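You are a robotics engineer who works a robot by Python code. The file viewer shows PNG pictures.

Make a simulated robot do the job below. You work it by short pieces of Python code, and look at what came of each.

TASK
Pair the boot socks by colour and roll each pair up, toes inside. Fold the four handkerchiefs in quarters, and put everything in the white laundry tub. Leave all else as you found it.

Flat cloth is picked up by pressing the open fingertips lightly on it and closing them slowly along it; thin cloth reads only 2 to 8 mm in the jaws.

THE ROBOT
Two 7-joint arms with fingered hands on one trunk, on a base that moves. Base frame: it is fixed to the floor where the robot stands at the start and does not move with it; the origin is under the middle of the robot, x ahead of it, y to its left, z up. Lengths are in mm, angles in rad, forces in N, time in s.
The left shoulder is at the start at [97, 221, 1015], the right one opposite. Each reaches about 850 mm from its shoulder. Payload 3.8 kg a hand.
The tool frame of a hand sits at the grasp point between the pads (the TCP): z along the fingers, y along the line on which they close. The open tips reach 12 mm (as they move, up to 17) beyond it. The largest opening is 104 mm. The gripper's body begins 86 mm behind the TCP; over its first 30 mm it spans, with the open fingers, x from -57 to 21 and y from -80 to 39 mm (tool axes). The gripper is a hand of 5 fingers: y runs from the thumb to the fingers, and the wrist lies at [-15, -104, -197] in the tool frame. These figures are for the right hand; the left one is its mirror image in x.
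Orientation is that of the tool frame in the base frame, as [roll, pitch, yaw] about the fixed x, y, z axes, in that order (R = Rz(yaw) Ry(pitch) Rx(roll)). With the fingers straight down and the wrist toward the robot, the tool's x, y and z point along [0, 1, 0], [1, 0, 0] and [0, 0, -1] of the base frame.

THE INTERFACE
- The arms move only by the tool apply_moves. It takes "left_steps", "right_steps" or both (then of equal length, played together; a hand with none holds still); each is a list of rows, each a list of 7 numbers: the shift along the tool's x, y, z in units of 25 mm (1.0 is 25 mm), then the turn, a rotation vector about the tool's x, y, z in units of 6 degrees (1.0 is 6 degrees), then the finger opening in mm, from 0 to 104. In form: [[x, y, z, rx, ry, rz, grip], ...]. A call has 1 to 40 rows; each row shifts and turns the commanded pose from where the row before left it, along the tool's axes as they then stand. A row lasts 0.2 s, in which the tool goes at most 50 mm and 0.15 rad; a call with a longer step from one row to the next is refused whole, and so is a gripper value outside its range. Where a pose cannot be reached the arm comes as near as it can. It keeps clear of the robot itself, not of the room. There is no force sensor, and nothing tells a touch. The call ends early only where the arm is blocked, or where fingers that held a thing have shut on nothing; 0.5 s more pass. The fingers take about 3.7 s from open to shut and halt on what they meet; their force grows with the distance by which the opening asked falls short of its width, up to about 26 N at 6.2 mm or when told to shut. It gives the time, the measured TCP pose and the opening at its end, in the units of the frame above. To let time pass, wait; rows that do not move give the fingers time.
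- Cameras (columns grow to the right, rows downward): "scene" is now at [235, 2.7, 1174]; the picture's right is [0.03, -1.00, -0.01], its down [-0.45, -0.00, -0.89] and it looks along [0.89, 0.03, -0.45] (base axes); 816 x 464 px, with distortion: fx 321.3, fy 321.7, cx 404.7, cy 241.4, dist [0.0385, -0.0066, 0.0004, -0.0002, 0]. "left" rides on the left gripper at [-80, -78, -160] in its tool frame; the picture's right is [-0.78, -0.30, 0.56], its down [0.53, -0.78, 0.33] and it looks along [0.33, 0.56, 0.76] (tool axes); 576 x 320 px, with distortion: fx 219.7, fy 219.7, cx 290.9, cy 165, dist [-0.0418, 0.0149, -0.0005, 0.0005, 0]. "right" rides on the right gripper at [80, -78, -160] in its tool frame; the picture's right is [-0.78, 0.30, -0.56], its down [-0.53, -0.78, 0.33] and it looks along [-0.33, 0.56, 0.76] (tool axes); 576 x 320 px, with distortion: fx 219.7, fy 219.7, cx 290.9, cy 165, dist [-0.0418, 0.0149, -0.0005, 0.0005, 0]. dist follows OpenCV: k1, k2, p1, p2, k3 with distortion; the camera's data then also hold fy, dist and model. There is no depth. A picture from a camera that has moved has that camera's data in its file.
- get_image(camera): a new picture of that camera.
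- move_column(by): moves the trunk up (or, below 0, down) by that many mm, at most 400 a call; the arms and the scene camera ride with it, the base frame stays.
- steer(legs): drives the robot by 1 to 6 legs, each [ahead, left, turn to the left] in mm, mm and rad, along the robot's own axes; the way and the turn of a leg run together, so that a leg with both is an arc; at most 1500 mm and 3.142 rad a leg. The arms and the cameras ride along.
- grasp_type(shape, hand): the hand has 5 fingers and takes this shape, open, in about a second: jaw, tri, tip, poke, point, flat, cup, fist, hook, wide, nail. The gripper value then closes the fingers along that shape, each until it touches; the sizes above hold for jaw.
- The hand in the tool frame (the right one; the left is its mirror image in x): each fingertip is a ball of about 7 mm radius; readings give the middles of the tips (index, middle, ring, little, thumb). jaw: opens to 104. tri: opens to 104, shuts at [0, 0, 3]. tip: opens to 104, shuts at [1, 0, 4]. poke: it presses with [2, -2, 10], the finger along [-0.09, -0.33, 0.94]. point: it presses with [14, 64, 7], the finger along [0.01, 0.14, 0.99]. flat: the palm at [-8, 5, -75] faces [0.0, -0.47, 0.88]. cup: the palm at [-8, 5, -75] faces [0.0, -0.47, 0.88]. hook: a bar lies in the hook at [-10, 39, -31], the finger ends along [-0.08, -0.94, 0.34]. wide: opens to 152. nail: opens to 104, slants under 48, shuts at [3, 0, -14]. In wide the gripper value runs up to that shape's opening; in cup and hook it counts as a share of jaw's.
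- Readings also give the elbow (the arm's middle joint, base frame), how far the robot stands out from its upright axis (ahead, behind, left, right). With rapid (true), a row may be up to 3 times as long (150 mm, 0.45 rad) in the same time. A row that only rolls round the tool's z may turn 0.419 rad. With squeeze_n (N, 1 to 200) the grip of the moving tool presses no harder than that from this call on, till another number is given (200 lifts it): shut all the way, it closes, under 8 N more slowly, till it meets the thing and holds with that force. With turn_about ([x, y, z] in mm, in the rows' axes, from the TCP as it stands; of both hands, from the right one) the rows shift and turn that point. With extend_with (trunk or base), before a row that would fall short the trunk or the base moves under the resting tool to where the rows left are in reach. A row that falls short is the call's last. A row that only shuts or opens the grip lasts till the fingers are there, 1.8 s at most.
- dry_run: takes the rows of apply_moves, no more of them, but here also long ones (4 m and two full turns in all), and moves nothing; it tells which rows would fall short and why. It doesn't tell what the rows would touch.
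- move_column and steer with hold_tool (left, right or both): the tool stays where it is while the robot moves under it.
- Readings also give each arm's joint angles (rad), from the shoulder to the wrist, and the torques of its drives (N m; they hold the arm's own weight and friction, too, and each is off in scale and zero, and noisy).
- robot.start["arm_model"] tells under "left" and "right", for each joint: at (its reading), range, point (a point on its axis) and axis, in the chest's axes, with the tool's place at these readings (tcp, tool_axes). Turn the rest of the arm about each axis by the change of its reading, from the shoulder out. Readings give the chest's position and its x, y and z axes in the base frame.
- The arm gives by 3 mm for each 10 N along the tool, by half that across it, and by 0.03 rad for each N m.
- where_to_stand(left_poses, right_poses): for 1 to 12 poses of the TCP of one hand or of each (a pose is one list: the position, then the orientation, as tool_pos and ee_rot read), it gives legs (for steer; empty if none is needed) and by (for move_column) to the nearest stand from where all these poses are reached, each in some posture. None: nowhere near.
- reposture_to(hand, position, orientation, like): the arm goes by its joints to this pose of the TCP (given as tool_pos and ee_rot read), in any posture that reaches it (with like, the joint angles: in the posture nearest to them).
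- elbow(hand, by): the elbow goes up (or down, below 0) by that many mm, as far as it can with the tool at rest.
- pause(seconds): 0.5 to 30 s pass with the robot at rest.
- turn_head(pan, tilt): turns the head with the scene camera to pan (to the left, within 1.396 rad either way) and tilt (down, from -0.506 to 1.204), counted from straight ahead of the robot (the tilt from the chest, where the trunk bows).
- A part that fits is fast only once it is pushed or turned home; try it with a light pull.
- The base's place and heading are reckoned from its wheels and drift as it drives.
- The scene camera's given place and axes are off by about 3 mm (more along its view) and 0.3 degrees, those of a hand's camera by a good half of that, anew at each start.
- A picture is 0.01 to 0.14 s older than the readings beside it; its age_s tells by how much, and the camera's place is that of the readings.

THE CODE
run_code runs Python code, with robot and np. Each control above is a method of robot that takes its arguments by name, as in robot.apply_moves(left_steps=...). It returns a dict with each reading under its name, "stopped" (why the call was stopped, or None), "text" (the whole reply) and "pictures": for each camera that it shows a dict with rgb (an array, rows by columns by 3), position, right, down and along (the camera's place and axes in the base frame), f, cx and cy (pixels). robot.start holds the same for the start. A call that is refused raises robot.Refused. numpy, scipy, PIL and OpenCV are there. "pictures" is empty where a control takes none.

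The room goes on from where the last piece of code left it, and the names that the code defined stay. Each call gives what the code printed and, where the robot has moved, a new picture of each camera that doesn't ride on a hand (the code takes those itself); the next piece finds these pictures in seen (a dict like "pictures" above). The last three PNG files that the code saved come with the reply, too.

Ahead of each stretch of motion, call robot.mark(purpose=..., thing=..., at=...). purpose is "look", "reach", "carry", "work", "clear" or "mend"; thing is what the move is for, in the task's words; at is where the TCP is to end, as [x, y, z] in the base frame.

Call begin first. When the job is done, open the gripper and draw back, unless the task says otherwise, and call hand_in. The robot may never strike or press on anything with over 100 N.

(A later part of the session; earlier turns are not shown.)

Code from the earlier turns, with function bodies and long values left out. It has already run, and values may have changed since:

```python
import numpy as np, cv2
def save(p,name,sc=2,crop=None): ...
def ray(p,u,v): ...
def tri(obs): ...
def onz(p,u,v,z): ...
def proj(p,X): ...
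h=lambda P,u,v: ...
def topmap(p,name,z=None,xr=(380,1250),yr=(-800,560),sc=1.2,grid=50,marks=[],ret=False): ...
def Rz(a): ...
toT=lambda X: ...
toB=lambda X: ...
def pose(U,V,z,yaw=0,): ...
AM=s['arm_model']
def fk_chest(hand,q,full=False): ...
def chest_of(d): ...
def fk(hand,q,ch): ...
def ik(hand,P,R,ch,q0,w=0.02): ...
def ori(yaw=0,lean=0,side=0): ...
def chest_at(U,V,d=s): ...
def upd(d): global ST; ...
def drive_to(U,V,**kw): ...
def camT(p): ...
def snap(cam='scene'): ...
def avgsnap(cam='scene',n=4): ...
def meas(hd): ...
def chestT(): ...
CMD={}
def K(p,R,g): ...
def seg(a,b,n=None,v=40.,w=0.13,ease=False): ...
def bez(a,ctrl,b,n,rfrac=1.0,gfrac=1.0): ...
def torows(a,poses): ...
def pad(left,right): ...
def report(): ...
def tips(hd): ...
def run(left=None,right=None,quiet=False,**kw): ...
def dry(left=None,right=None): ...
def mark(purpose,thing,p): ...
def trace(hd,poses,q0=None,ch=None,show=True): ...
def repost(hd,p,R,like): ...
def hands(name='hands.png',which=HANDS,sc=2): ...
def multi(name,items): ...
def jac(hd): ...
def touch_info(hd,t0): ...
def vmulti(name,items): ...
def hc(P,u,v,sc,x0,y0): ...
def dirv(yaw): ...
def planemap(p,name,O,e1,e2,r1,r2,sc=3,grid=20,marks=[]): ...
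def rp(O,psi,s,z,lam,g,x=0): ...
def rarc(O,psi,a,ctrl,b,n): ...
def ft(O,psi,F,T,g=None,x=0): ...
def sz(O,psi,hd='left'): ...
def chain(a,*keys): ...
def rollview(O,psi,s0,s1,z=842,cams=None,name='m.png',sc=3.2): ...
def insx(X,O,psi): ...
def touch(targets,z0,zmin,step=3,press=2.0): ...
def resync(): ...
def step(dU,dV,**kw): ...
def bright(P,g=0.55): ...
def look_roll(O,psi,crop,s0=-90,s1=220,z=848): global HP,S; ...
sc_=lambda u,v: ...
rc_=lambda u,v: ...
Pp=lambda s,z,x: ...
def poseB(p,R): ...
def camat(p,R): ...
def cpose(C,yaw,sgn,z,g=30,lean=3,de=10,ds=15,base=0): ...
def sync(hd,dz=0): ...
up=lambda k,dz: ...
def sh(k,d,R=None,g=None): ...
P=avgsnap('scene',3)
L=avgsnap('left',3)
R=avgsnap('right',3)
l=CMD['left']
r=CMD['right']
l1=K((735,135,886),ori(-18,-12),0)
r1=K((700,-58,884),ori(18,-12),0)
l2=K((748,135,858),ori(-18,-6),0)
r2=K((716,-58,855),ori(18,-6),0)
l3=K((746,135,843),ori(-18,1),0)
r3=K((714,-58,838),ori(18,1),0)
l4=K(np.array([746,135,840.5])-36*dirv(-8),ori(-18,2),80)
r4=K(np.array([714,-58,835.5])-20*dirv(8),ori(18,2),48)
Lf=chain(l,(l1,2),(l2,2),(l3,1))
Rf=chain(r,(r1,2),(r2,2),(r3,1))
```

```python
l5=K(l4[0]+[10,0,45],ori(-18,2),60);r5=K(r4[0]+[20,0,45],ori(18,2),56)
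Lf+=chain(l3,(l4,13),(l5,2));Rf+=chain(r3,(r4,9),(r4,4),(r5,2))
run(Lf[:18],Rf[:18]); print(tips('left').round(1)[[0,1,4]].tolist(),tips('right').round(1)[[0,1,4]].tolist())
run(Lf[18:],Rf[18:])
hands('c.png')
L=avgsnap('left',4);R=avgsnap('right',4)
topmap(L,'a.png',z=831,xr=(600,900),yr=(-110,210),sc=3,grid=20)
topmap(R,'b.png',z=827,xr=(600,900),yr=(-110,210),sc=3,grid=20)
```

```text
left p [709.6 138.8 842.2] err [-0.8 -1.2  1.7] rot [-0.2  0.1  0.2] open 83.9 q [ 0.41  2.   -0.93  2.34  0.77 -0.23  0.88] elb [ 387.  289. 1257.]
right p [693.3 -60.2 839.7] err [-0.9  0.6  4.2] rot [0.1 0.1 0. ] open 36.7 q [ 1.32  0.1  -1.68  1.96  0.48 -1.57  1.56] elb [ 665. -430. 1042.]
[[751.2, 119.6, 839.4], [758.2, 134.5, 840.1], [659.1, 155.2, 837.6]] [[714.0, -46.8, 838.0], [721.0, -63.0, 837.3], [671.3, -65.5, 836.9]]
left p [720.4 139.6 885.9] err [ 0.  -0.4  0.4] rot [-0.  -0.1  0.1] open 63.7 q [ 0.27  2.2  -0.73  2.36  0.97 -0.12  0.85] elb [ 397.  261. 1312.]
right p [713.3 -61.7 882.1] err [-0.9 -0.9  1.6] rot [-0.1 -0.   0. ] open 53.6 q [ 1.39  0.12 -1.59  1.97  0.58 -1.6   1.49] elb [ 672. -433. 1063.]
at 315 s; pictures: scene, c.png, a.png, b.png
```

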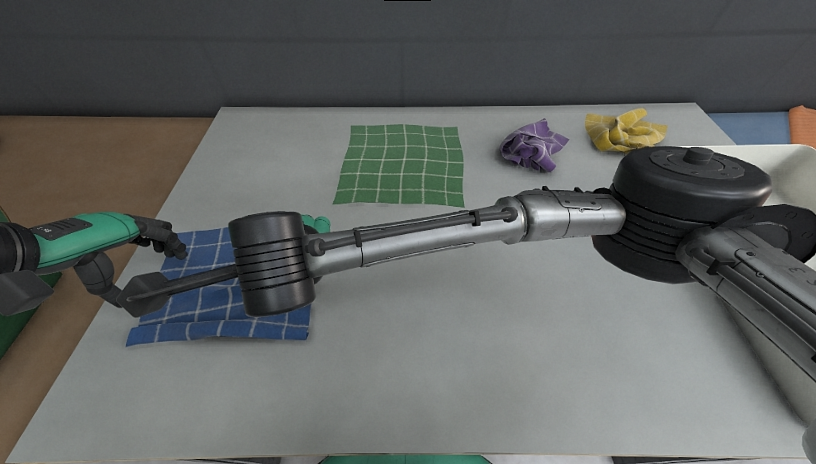

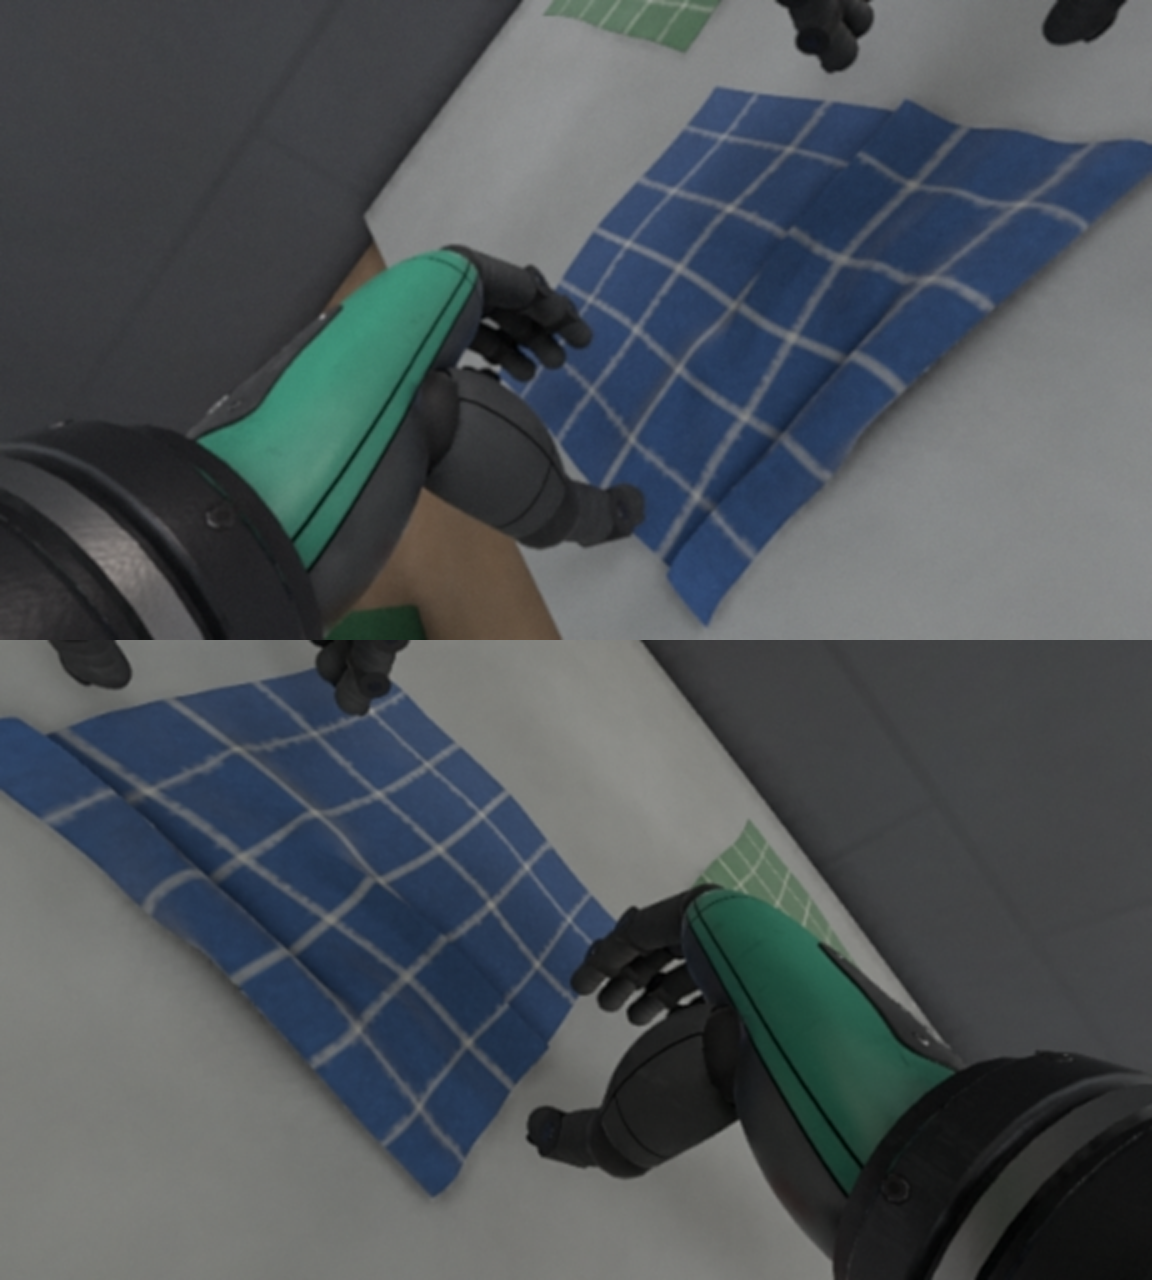

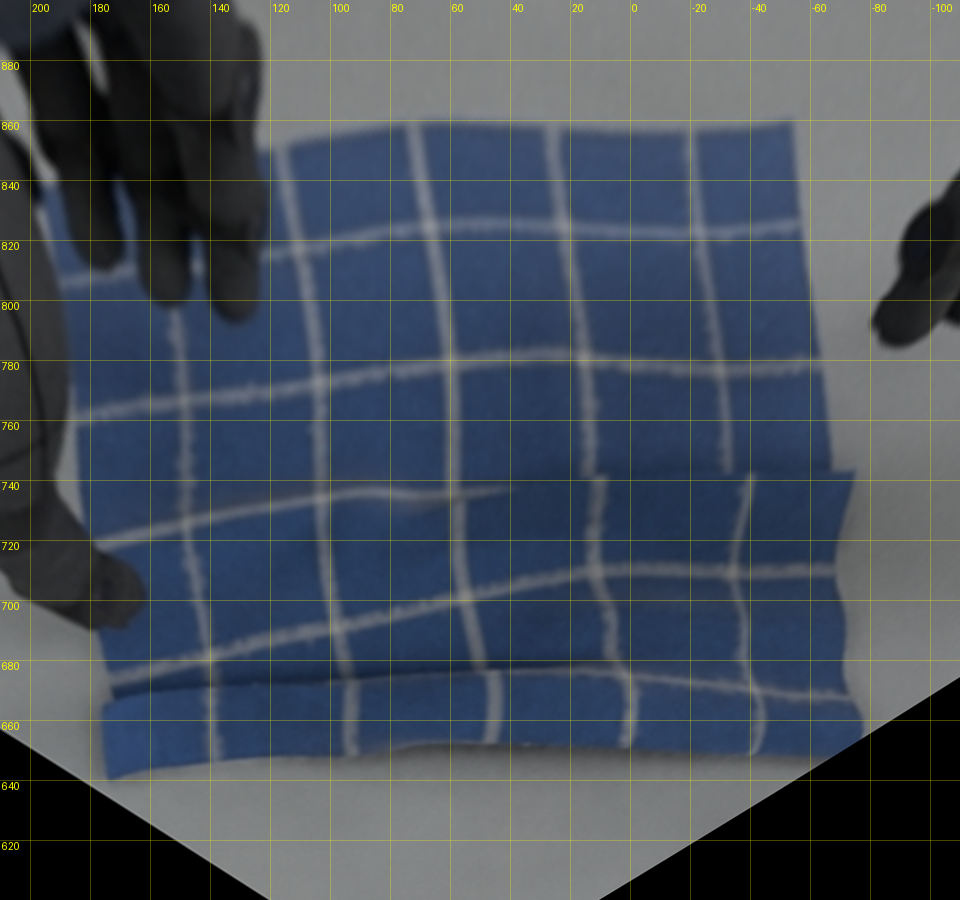

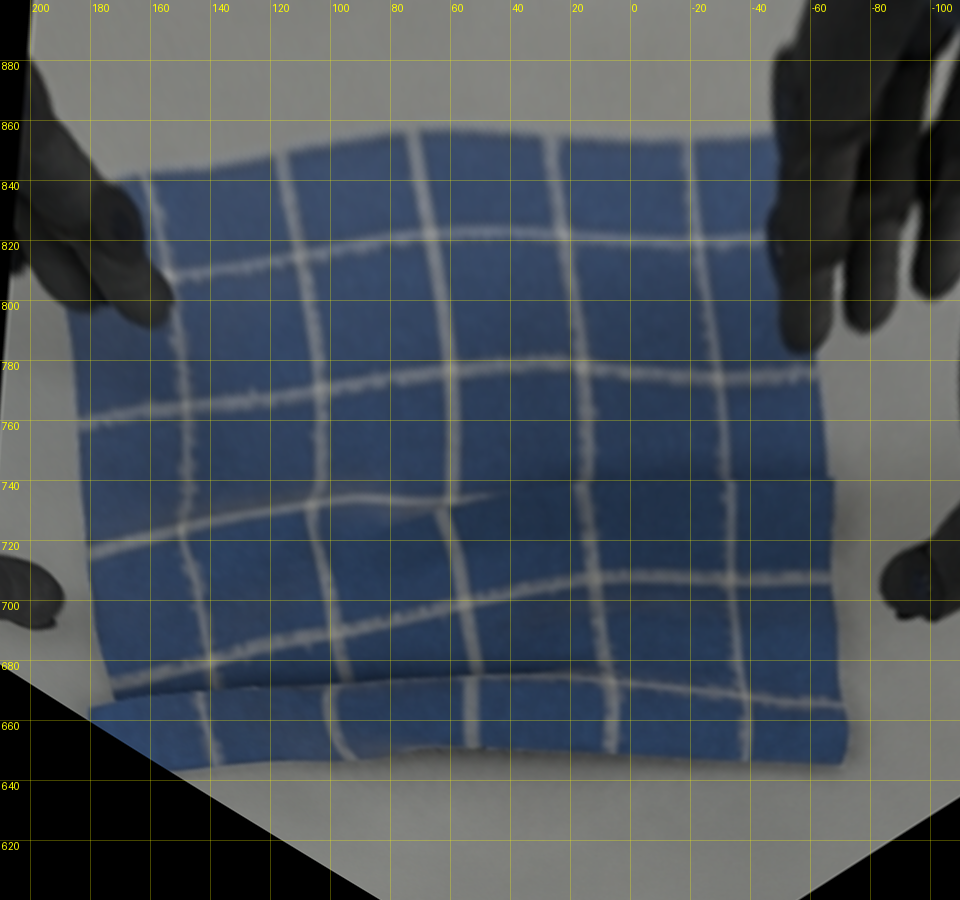

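```python
def leanfor(g,dz=2.3): return min(5.,np.degrees(np.arcsin(dz/(g+15))))
def pk(T,F,z,dz=2.3):
    """pinch pose from thumb point T and finger-line point F (xy)"""
    T=np.array(T,float);F=np.array(F,float);d=F-T;g=np.linalg.norm(d)-15;yaw=np.degrees(np.arctan2(d[1],d[0]))
    return K(np.r_[(T+F)/2,z],ori(yaw,leanfor(g,dz)),g),yaw
def closing(k,yaw,n,shift=(0,0,0),dz=2.3,g1=0):
    out=[]
    for i in range(1,n+1):
        t=i/n;g=k[2]+(g1-k[2])*t
        out.append(K(k[0]+np.array(shift,float)*t,ori(yaw,leanfor(max(g,6),dz)),g))
    return out
l=CMD['left'];r=CMD['right']
pl,yl=pk((689,161),(756,148),838.5);pr,yr=pk((716,-51),(768,-38),834)
print(pl[2],yl,pr[2],yr)
mark('reach','blue handkerchief',pr[0])
run(chain(l,(up(pl,10),2),(pl,2)),chain(r,(up(pr,10),2),(pr,2)))
print(tips('left').round(1)[[0,1,4]].tolist(),tips('right').round(1)[[0,1,4]].tolist())
hands('a.png')
Lc=closing(pl,yl,11,(0,-4,0));Rc=closing(pr,yr,11,(0,4,0))
run(Lc[:5],Rc[:5])
print(tips('left').round(1)[[0,1,4]].tolist(),tips('right').round(1)[[0,1,4]].tolist())
hands('c.png')
```

```text
53.24954212300622 -10.980650010173543 38.600373133029585 14.036243467926479
left p [721.6 153.2 842.5] err [-0.9 -1.3  4. ] rot [ 0.2 -0.   0. ] open 53.3 q [ 0.49  1.96 -0.97  2.31  0.73 -0.33  0.97] elb [ 383.  294. 1242.]
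right p [741.  -43.9 840.1] err [-1.   0.6  6.1] rot [ 0.3 -0.1  0.3] open 37.4 q [ 1.33  0.05 -1.64  1.78  0.5  -1.51  1.52] elb [ 665. -415. 1045.]
[[754.7, 140.9, 839.7], [757.2, 157.9, 838.5], [689.5, 160.9, 839.2]] [[764.1, -32.2, 837.3], [769.5, -48.5, 837.3], [717.4, -50.2, 836.6]]
left p [722.1 152.  840.5] err [-0.4 -0.7  2. ] rot [0.3 0.2 0. ] open 29.2 q [ 0.53  1.95 -1.01  2.32  0.67 -0.33  1.01] elb [ 380.  295. 1238.]
right p [741.6 -42.7 837.4] err [-0.4 -0.   3.4] rot [ 0.1  0.1 -0. ] open 22.0 q [ 1.33  0.04 -1.66  1.78  0.47 -1.52  1.53] elb [ 665. -413. 1043.]
[[740.5, 141.9, 838.1], [745.3, 158.2, 838.9], [708.2, 154.0, 838.2]] [[753.9, -33.4, 835.1], [761.4, -48.5, 835.4], [732.6, -43.6, 836.5]]
at 317 s; pictures: scene, a.png, c.png
```

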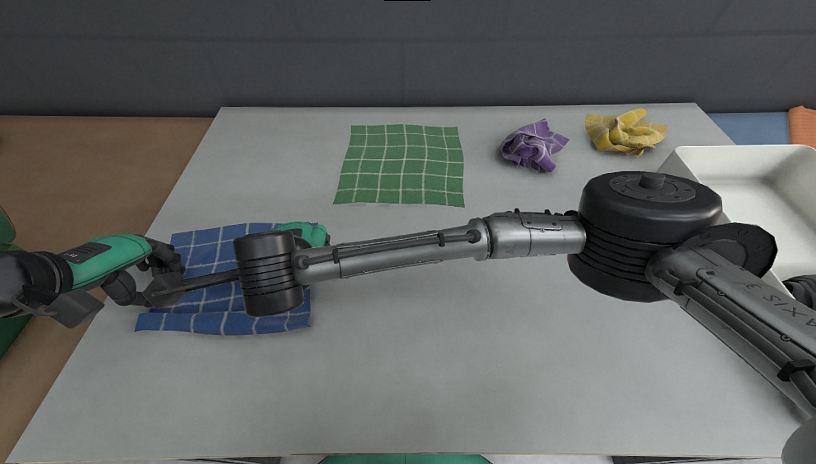

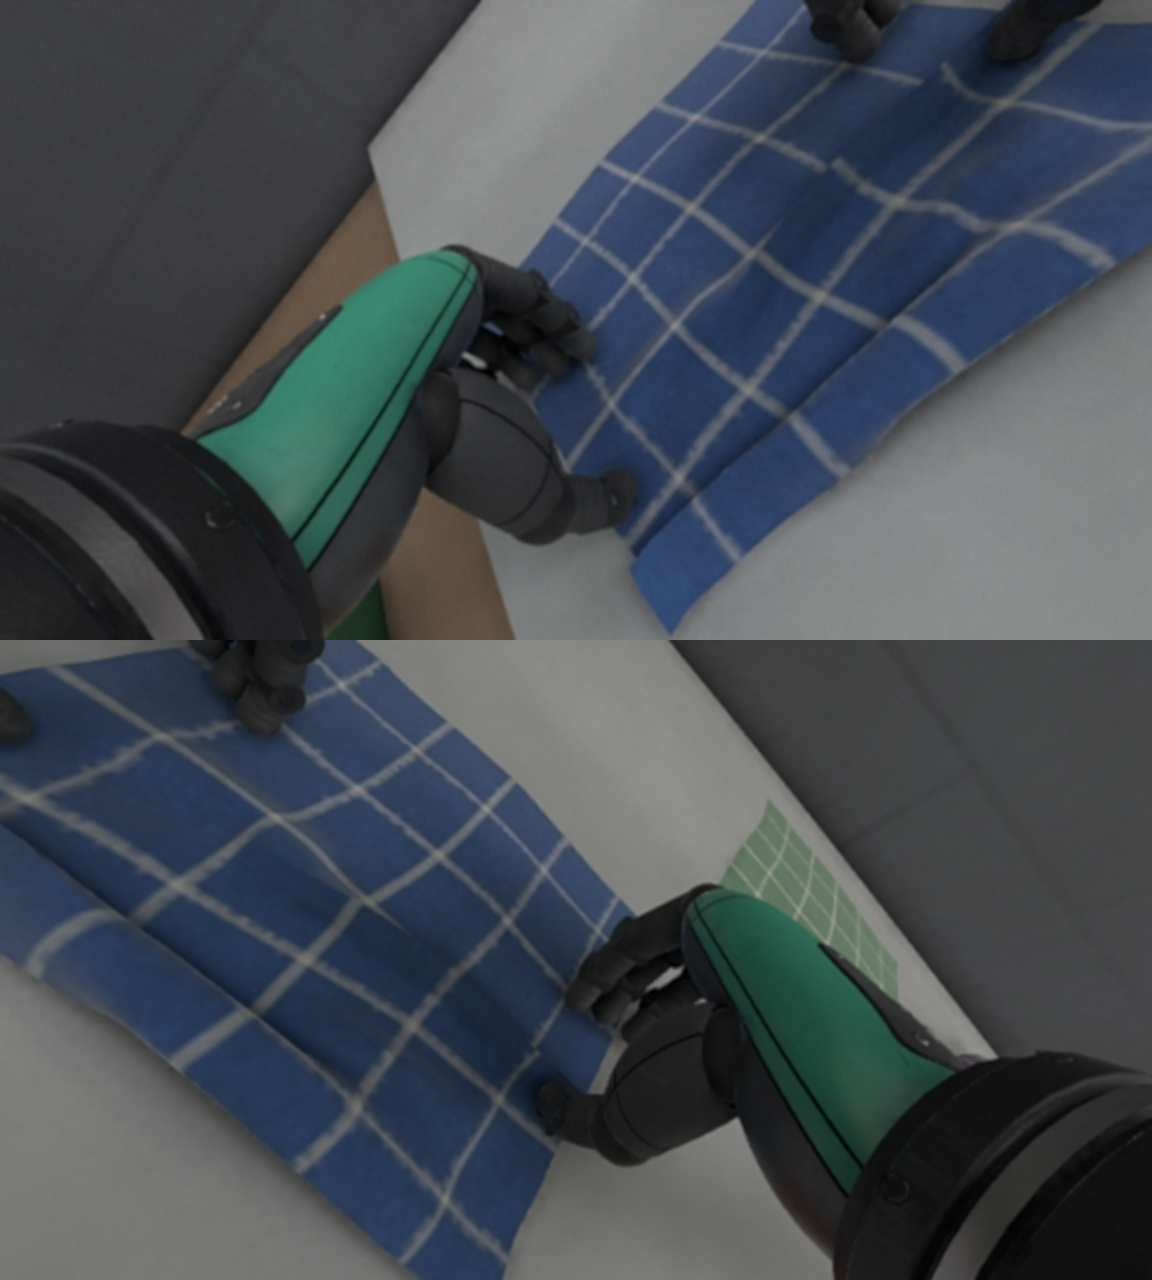

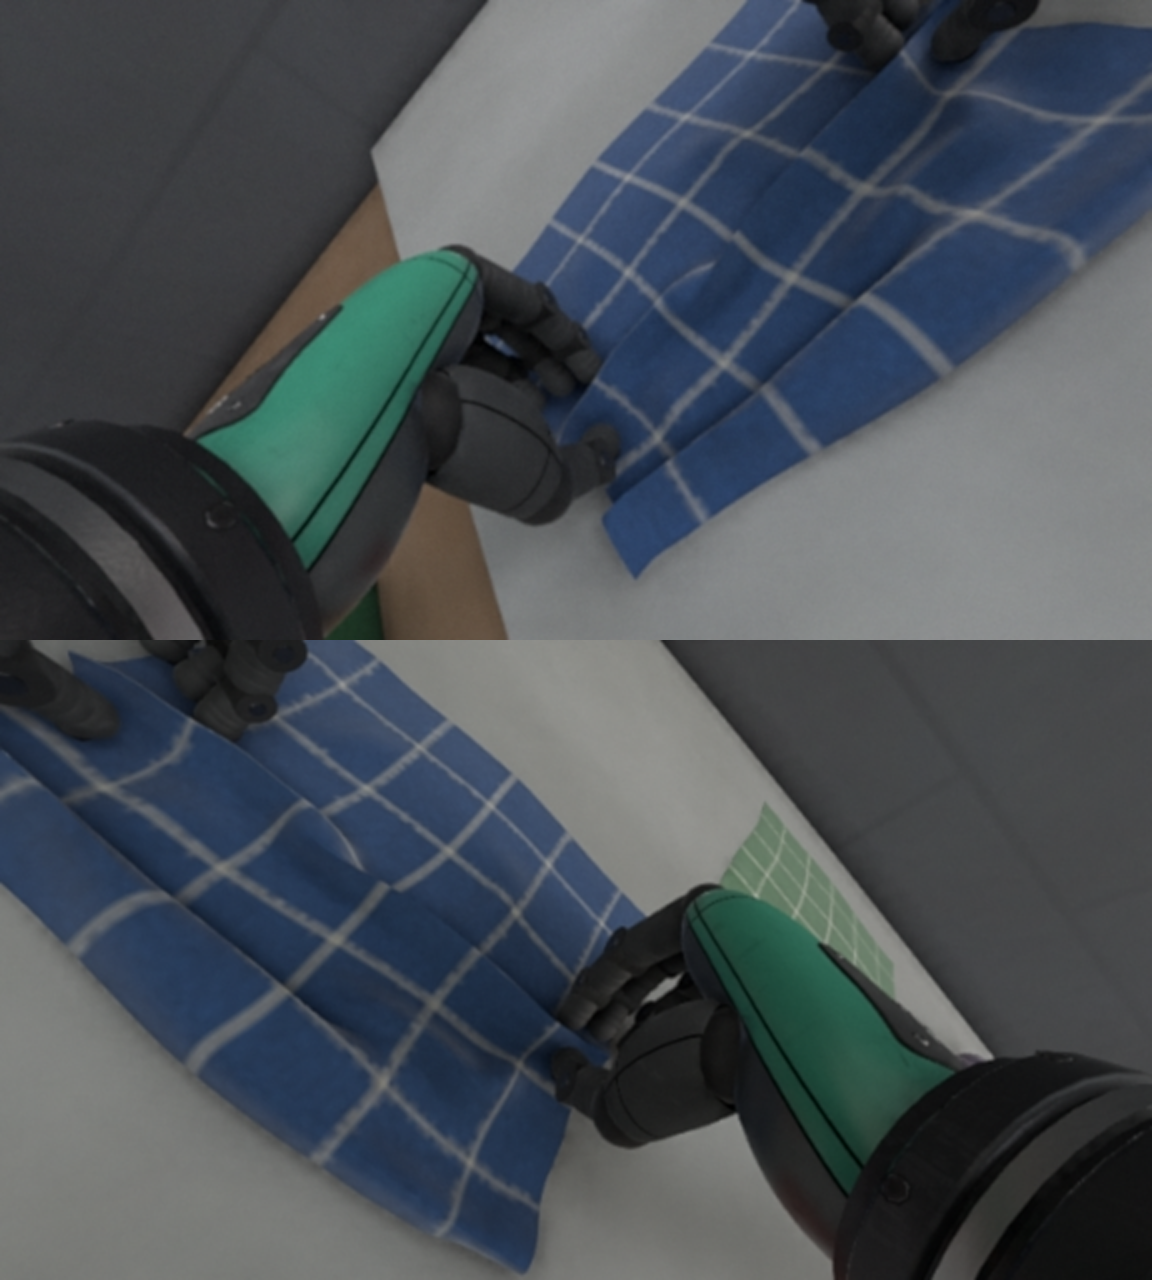

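```python
l=CMD['left'];r=CMD['right']
Lc=closing(sh(l,(0,0,-1.0)),yl,6,(0,-2,-0.5),dz=1.3);Rc=closing(sh(r,(0,0,-0.5)),yr,6,(0,2,0),dz=1.3)
run(Lc+Lc[-1:]*2,Rc+Rc[-1:]*2)
print(tips('left').round(1)[[0,1,4]].tolist(),tips('right').round(1)[[0,1,4]].tolist())
hands('c.png')
```

```text
left p [723.1 151.  840.1] err [0.6 0.3 3.1] rot [ 0.1 -0.2  0. ] open 9.4 q [ 0.56  1.94 -1.06  2.33  0.62 -0.33  1.04] elb [ 377.  297. 1235.]
right p [741.8 -40.6 837.6] err [-0.2  0.1  4.1] rot [-0.  -0.3  0. ] open 9.7 q [ 1.32  0.04 -1.66  1.78  0.47 -1.52  1.53] elb [ 665. -411. 1043.]
[[729.9, 142.8, 837.5], [735.2, 159.5, 837.6], [718.0, 151.0, 839.5]] [[749.4, -32.6, 834.8], [755.3, -49.0, 835.5], [736.7, -40.8, 837.3]]
at 320 s; pictures: scene, c.png
```

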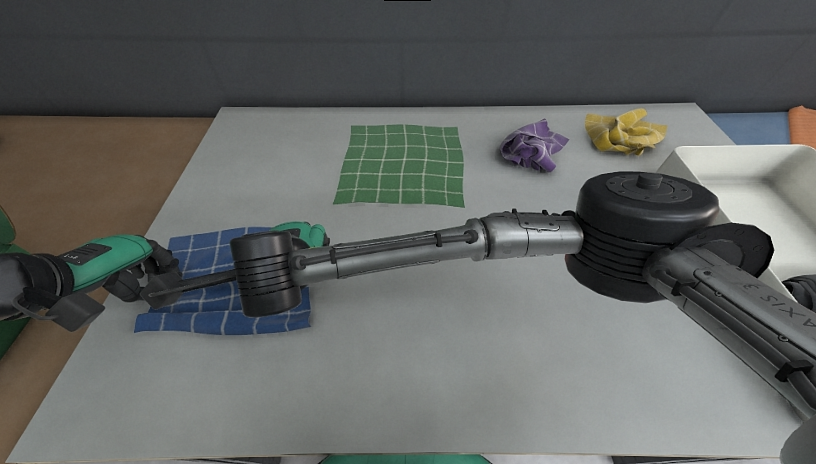

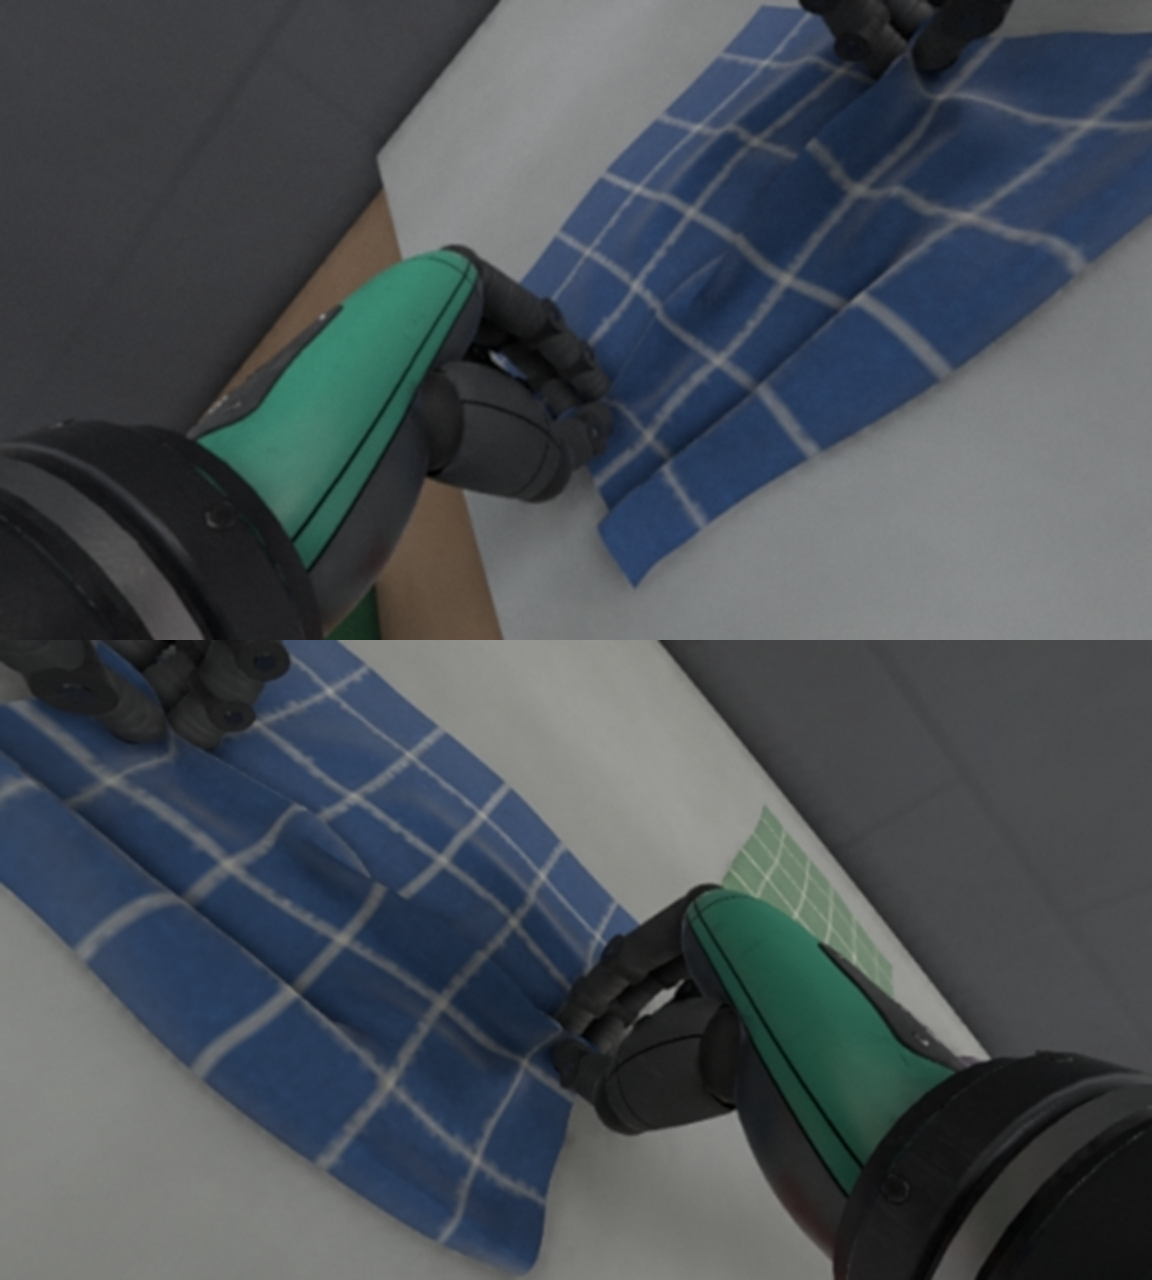

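```python
l=CMD['left'];r=CMD['right']
def pair(c,z,lean,sep=195,yaw=14,dU=0):
    return K((c[0]-dU,c[1]+sep/2,z+3),ori(-yaw,lean),0),K((c[0]+dU,c[1]-sep/2,z),ori(yaw,lean),0)
a1=pair((733,55),865,4,193,13,8); a2=pair((745,45),940,4,195,14,3); a3=pair((800,-70),990,4,196)
Lf=chain(l,(a1[0],2),(a2[0],3),(a3[0],4));Rf=chain(r,(a1[1],2),(a2[1],3),(a3[1],4))
t=trace('left',Lf[-1:]);t=trace('right',Rf[-1:])
mark('work','blue handkerchief',(750,-345,845))
run(Lf,Rf)
hands('c.png')
P=avgsnap('scene',3);save(P,'a.png',3,crop=(150,100,500,330))
```

```text
[800.  28. 993.] e 0 0 q [ 1.04  1.43 -0.79  2.33  1.16 -1.14  0.69] margin 0.18 elbow [ 458.  300. 1133.]
[ 800. -168.  990.] e 0 0 q [ 1.52  0.45 -1.33  2.07  0.81 -1.59  1.25] margin 0.42 elbow [ 663. -532. 1110.]
left p [798.9  27.6 993. ] err [-1.1 -0.4  0. ] rot [-0.  -0.1 -0.1] open 0.4 q [ 0.01  2.29  0.04  2.34  1.35 -0.46  1.  ] elb [ 450.  234. 1341.]
right p [ 799.9 -167.6  992.3] err [-0.1  0.4  2.3] rot [0.1 0.2 0.1] open 4.0 q [ 1.51  0.45 -1.31  2.07  0.81 -1.6   1.24] elb [ 664. -531. 1109.]
at 323 s; pictures: scene, c.png, a.png
```

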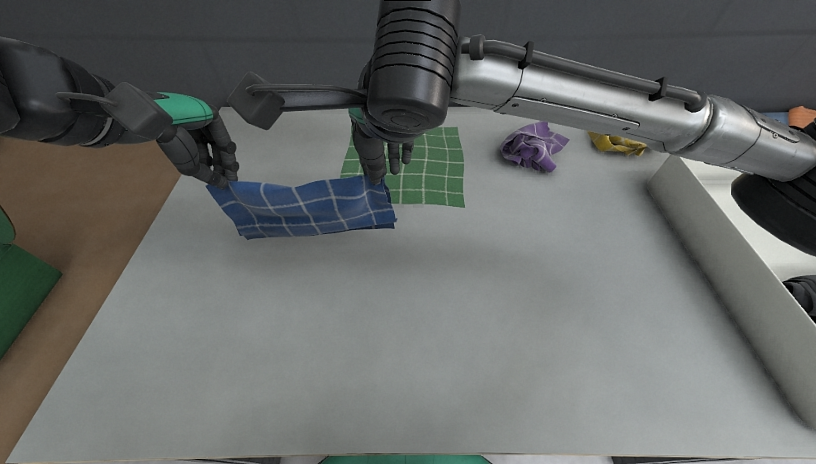

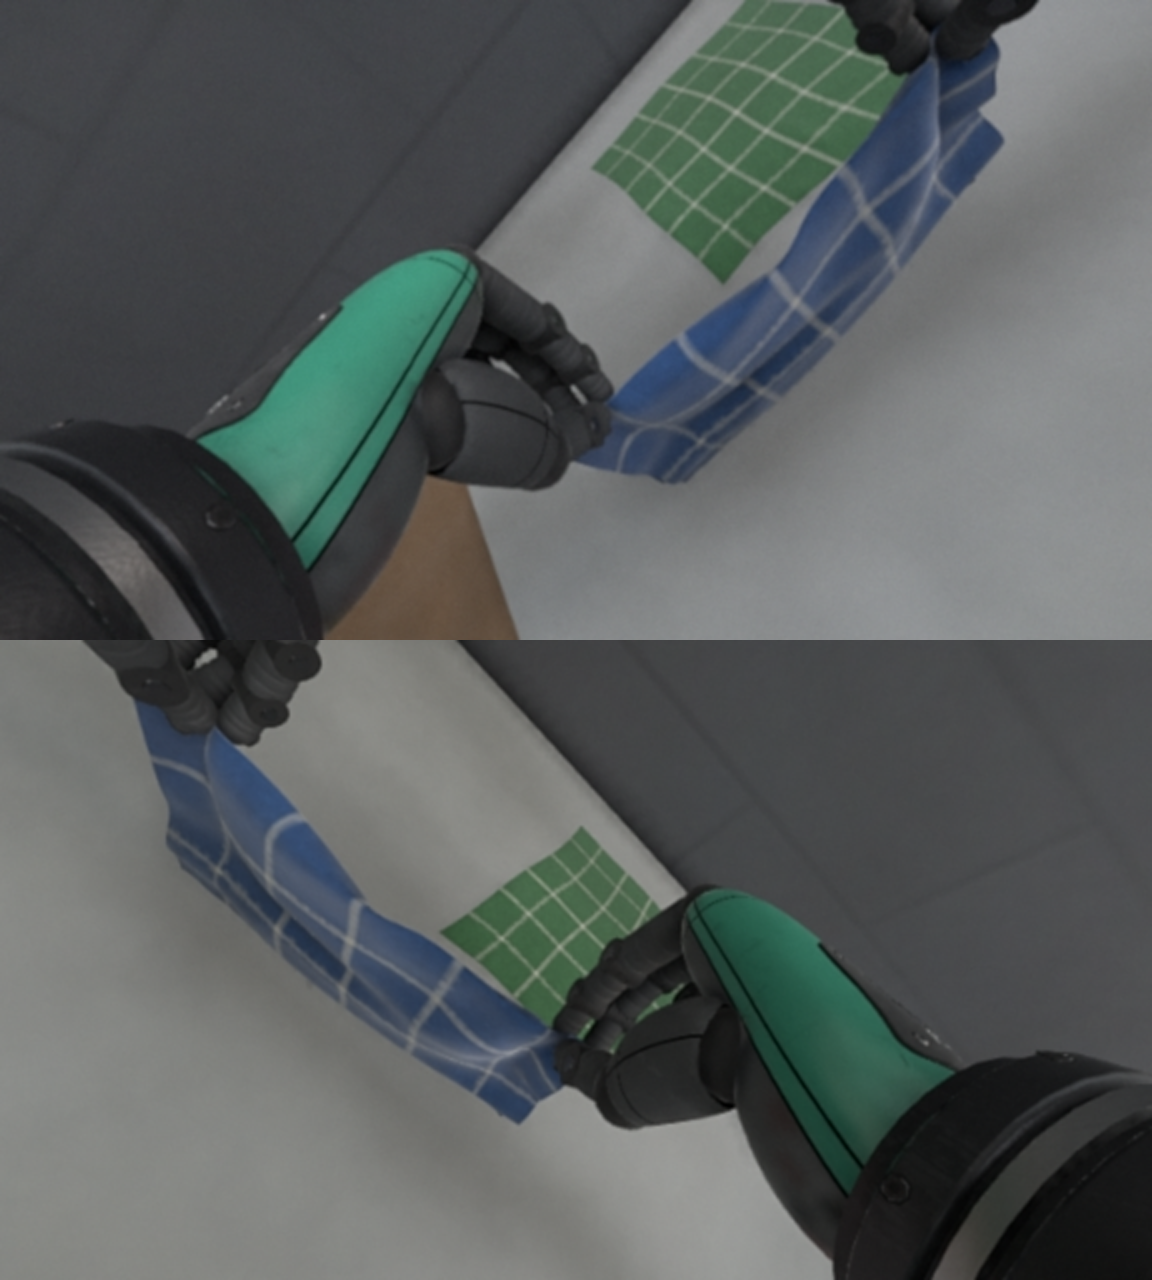

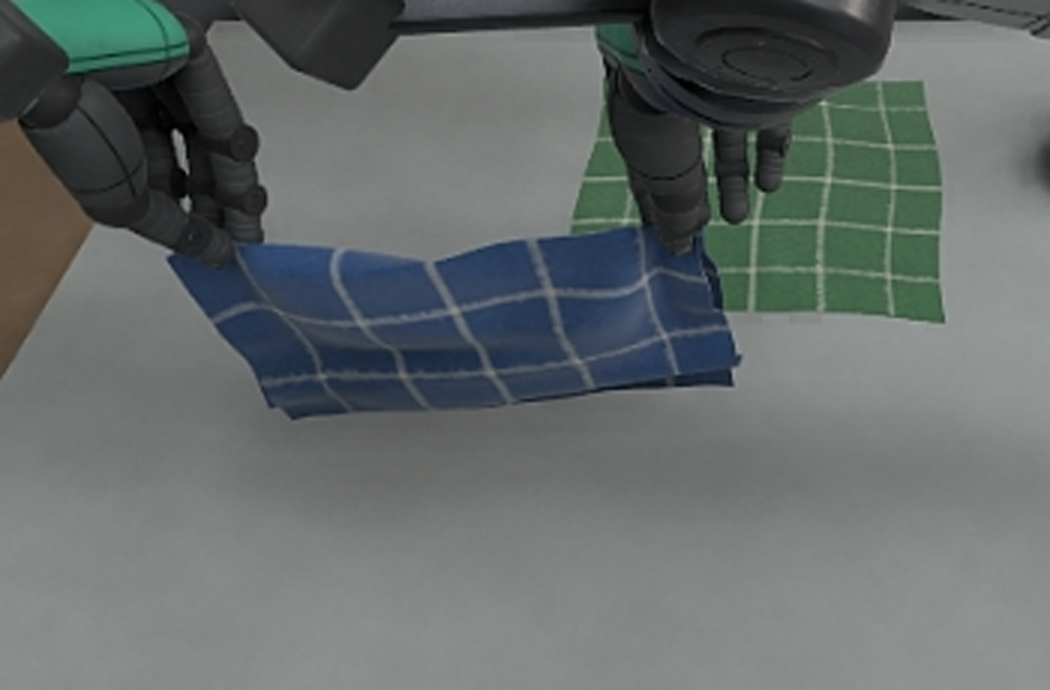

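```python
l=CMD['left'];r=CMD['right']
b1=pair((860,-120),972,6,194); b2=pair((845,-135),935,10,194); b3=pair((770,-140),868,20,194); b4=pair((735,-140),843,24,194)
Lf=chain(l,(b1[0],3),(b2[0],2),(b3[0],4),(b4[0],2));Rf=chain(r,(b1[1],3),(b2[1],2),(b3[1],4),(b4[1],2))
t=trace('left',Lf[2::4]);t=trace('right',Rf[2::4])
run(Lf,Rf)
print(tips('left').round(1)[[0,1,4]].tolist(),tips('right').round(1)[[0,1,4]].tolist())
hands('c.png')
P=avgsnap('scene',3);save(P,'a.png',3,crop=(200,130,550,360))
```

```text
[860. -23. 975.] e 0 0 q [-0.37  2.42  0.35  2.15  1.15 -0.46  1.3 ] margin 0.15 elbow [ 530.  201. 1337.]
[808. -40. 904.] e 0 0 q [-0.71  2.1   0.48  2.4   0.34 -0.78  1.72] margin 0.11 elbow [ 534.  260. 1240.]
[735. -43. 846.] e 12 1 q [-1.09  1.99  0.4   2.49 -0.4  -1.02  2.01] margin 0.02 elbow [ 528.  277. 1172.]
[ 860. -217.  972.] e 0 0 q [ 1.47  0.6  -1.32  2.    0.77 -1.4   1.1 ] margin 0.52 elbow [ 643. -571. 1101.]
[ 808. -234.  902.] e 0 0 q [ 1.27  0.77 -1.46  2.27  0.34 -1.33  1.32] margin 0.25 elbow [ 603. -609. 1060.]
[ 735. -237.  843.] e 0 0 q [ 1.06  0.82 -1.69  2.41 -0.23 -1.38  1.53] margin 0.11 elbow [ 566. -621. 1018.]
left p [761.  -43.  863.4] err [26.  -0.  17.4] rot [ 0.6  2.9 -0. ] open 0.7 q [-0.94  1.99  0.42  2.51 -0.14 -0.96  1.89] elb [ 525.  276. 1194.]
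right p [ 752.4 -237.3  857.5] err [17.4 -0.3 14.5] rot [-0.6  1.8  0.1] open 4.0 q [ 1.12  0.82 -1.64  2.4  -0.09 -1.37  1.48] elb [ 575. -621. 1030.]
[[768.3, -51.9, 863.0], [770.1, -34.4, 862.1], [757.9, -42.7, 860.1]] [[759.9, -229.5, 857.2], [763.4, -246.2, 857.5], [749.5, -236.2, 854.8]]
at 326 s; pictures: scene, c.png, a.png
```

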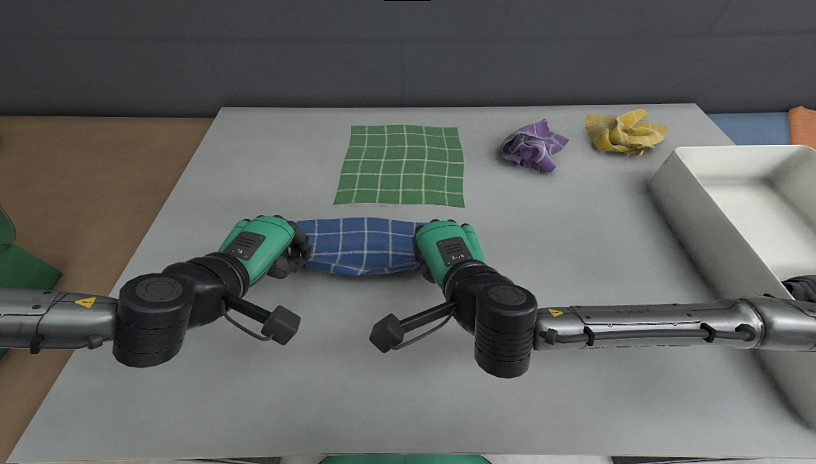

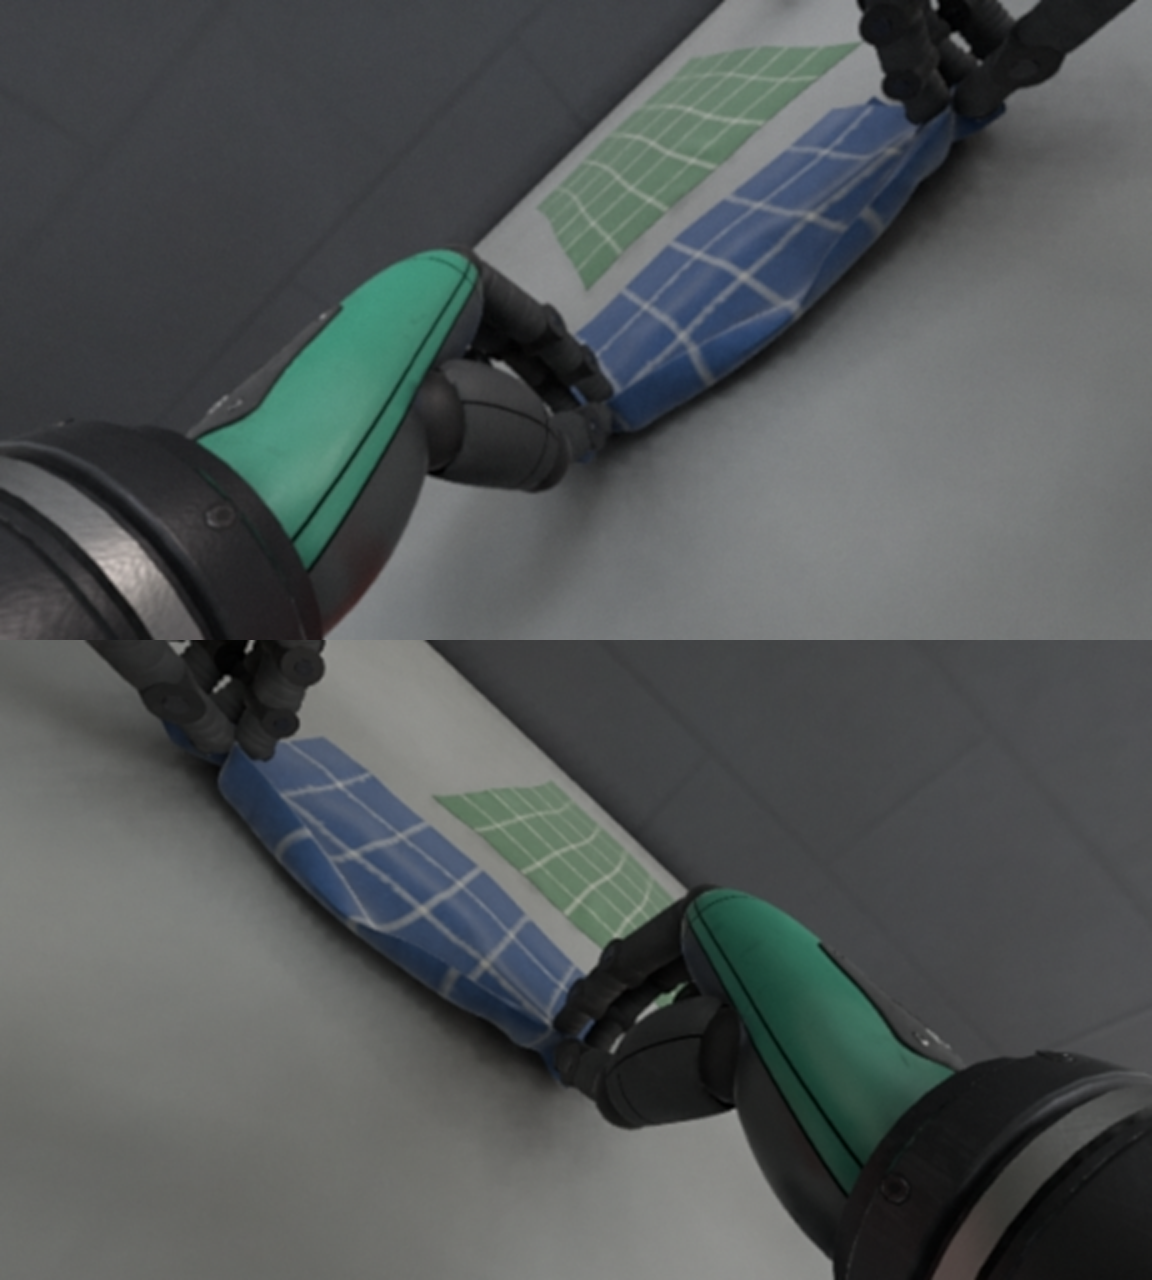

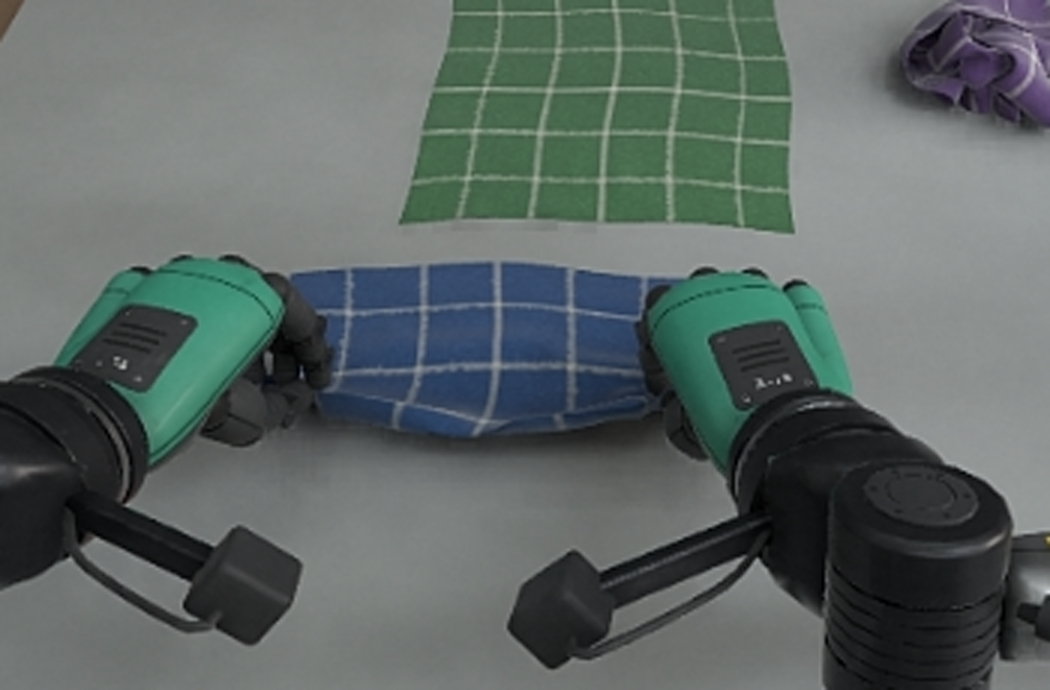

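```python
d=robot.dry_run(left_steps=[[0,0,0,0,0,0,0]],right_steps=[[0,0,0,0,0,0,0]]);print(d['text'])
print([toB(t).round() for t in tips('left')[[0,4]]],[toB(t).round() for t in tips('right')[[0,4]]])
print(np.array(AM['left']['range']).round(2).tolist())
```

```text
every row is in reach
left fingertips at the last pose, as now bent (base frame): [[762.0, 108.0, 862.0], [761.0, 125.0, 863.0], [756.0, 141.0, 864.0], [754.0, 156.0, 876.0], [750.0, 114.0, 860.0]]
right fingertips at the last pose, as now bent (base frame): [[791.0, -68.0, 857.0], [797.0, -84.0, 857.0], [800.0, -101.0, 859.0], [805.0, -116.0, 871.0], [781.0, -78.0, 855.0]]
[array([763., 108., 863.]), array([750., 115., 860.])] [array([791., -68., 857.]), array([782., -77., 855.])]
[[-1.15, 2.97], [-0.4, 2.57], [-2.57, 2.57], [0.03, 2.51], [-2.86, 2.86], [-2.01, 2.01], [-3.0, 3.0]]
at 326 s; pictures: scene
```

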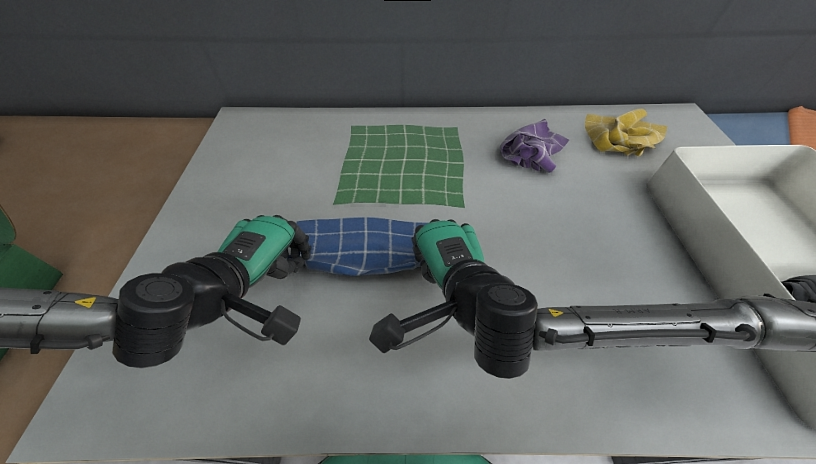

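```python
sync('left',0);sync('right',-1)
l=CMD['left'];r=CMD['right']
def pair(c,z,lean,sep=195,yaw=14,dU=0,g=0):
    return K((c[0]-dU,c[1]+sep/2,z+3),ori(-yaw,lean),g),K((c[0]+dU,c[1]-sep/2,z),ori(yaw,lean),g)
c1=pair((738,-140),843,5,197,16,-2); c2=pair((724,-140),843,-5,203,16,-2,34); c3=pair((700,-140),848,-14,203,18,-2,34); c4=pair((715,-140),900,-12,215,22,0,40)
Lf=chain(l,(c1[0],3),(c2[0],5),(c3[0],2),(c4[0],2));Rf=chain(r,(c1[1],3),(c2[1],5),(c3[1],2),(c4[1],2))
print(len(Lf),len(Rf))
d=dry(Lf,Rf)
```

```text
12 12
every row is in reach
left fingertips at the last pose, as now bent (base frame): [[712.0, 108.0, 897.0], [713.0, 125.0, 899.0], [713.0, 141.0, 902.0], [720.0, 155.0, 914.0], [702.0, 116.0, 902.0]]
right fingertips at the last pose, as now bent (base frame): [[754.0, -86.0, 895.0], [762.0, -100.0, 896.0], [769.0, -116.0, 900.0], [781.0, -126.0, 911.0], [746.0, -97.0, 901.0]]
at 326 s; pictures: scene
```

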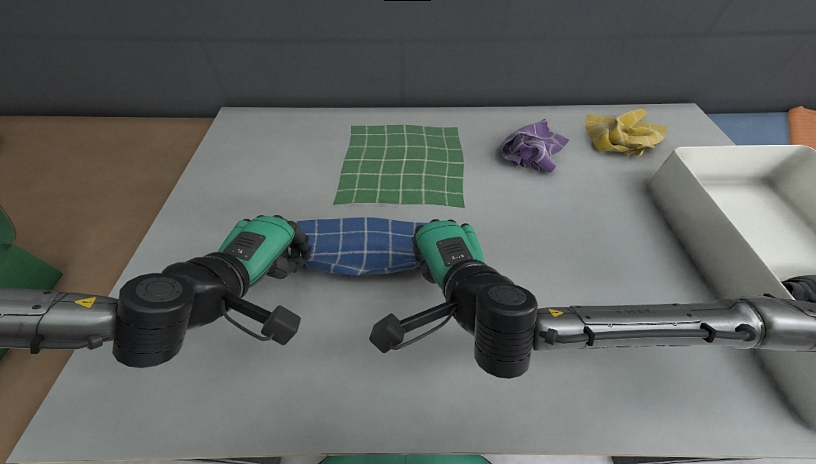

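```python
run(Lf,Rf)
hands('c.png')
P=avgsnap('scene',4);save(P,'a.png',3,crop=(200,130,550,360))
topmap(P,'b.png',z=830,xr=(680,900),yr=(-300,20),sc=3.5,grid=20)
```

```text
left p [714.4 -32.7 902.2] err [-0.6 -0.2 -0.8] rot [-0.2 -0.2 -0.1] open 38.9 q [-0.39  2.3   0.31  2.44  1.27 -0.63  1.1 ] elb [ 521.  226. 1315.]
right p [ 714.1 -247.2  901. ] err [-0.9  0.3  1. ] rot [ 0.1 -0.1 -0.1] open 37.4 q [ 1.34  0.75 -1.37  2.3   0.95 -1.51  1.1 ] elb [ 611. -608. 1078.]
at 329 s; pictures: scene, c.png, a.png, b.png
```

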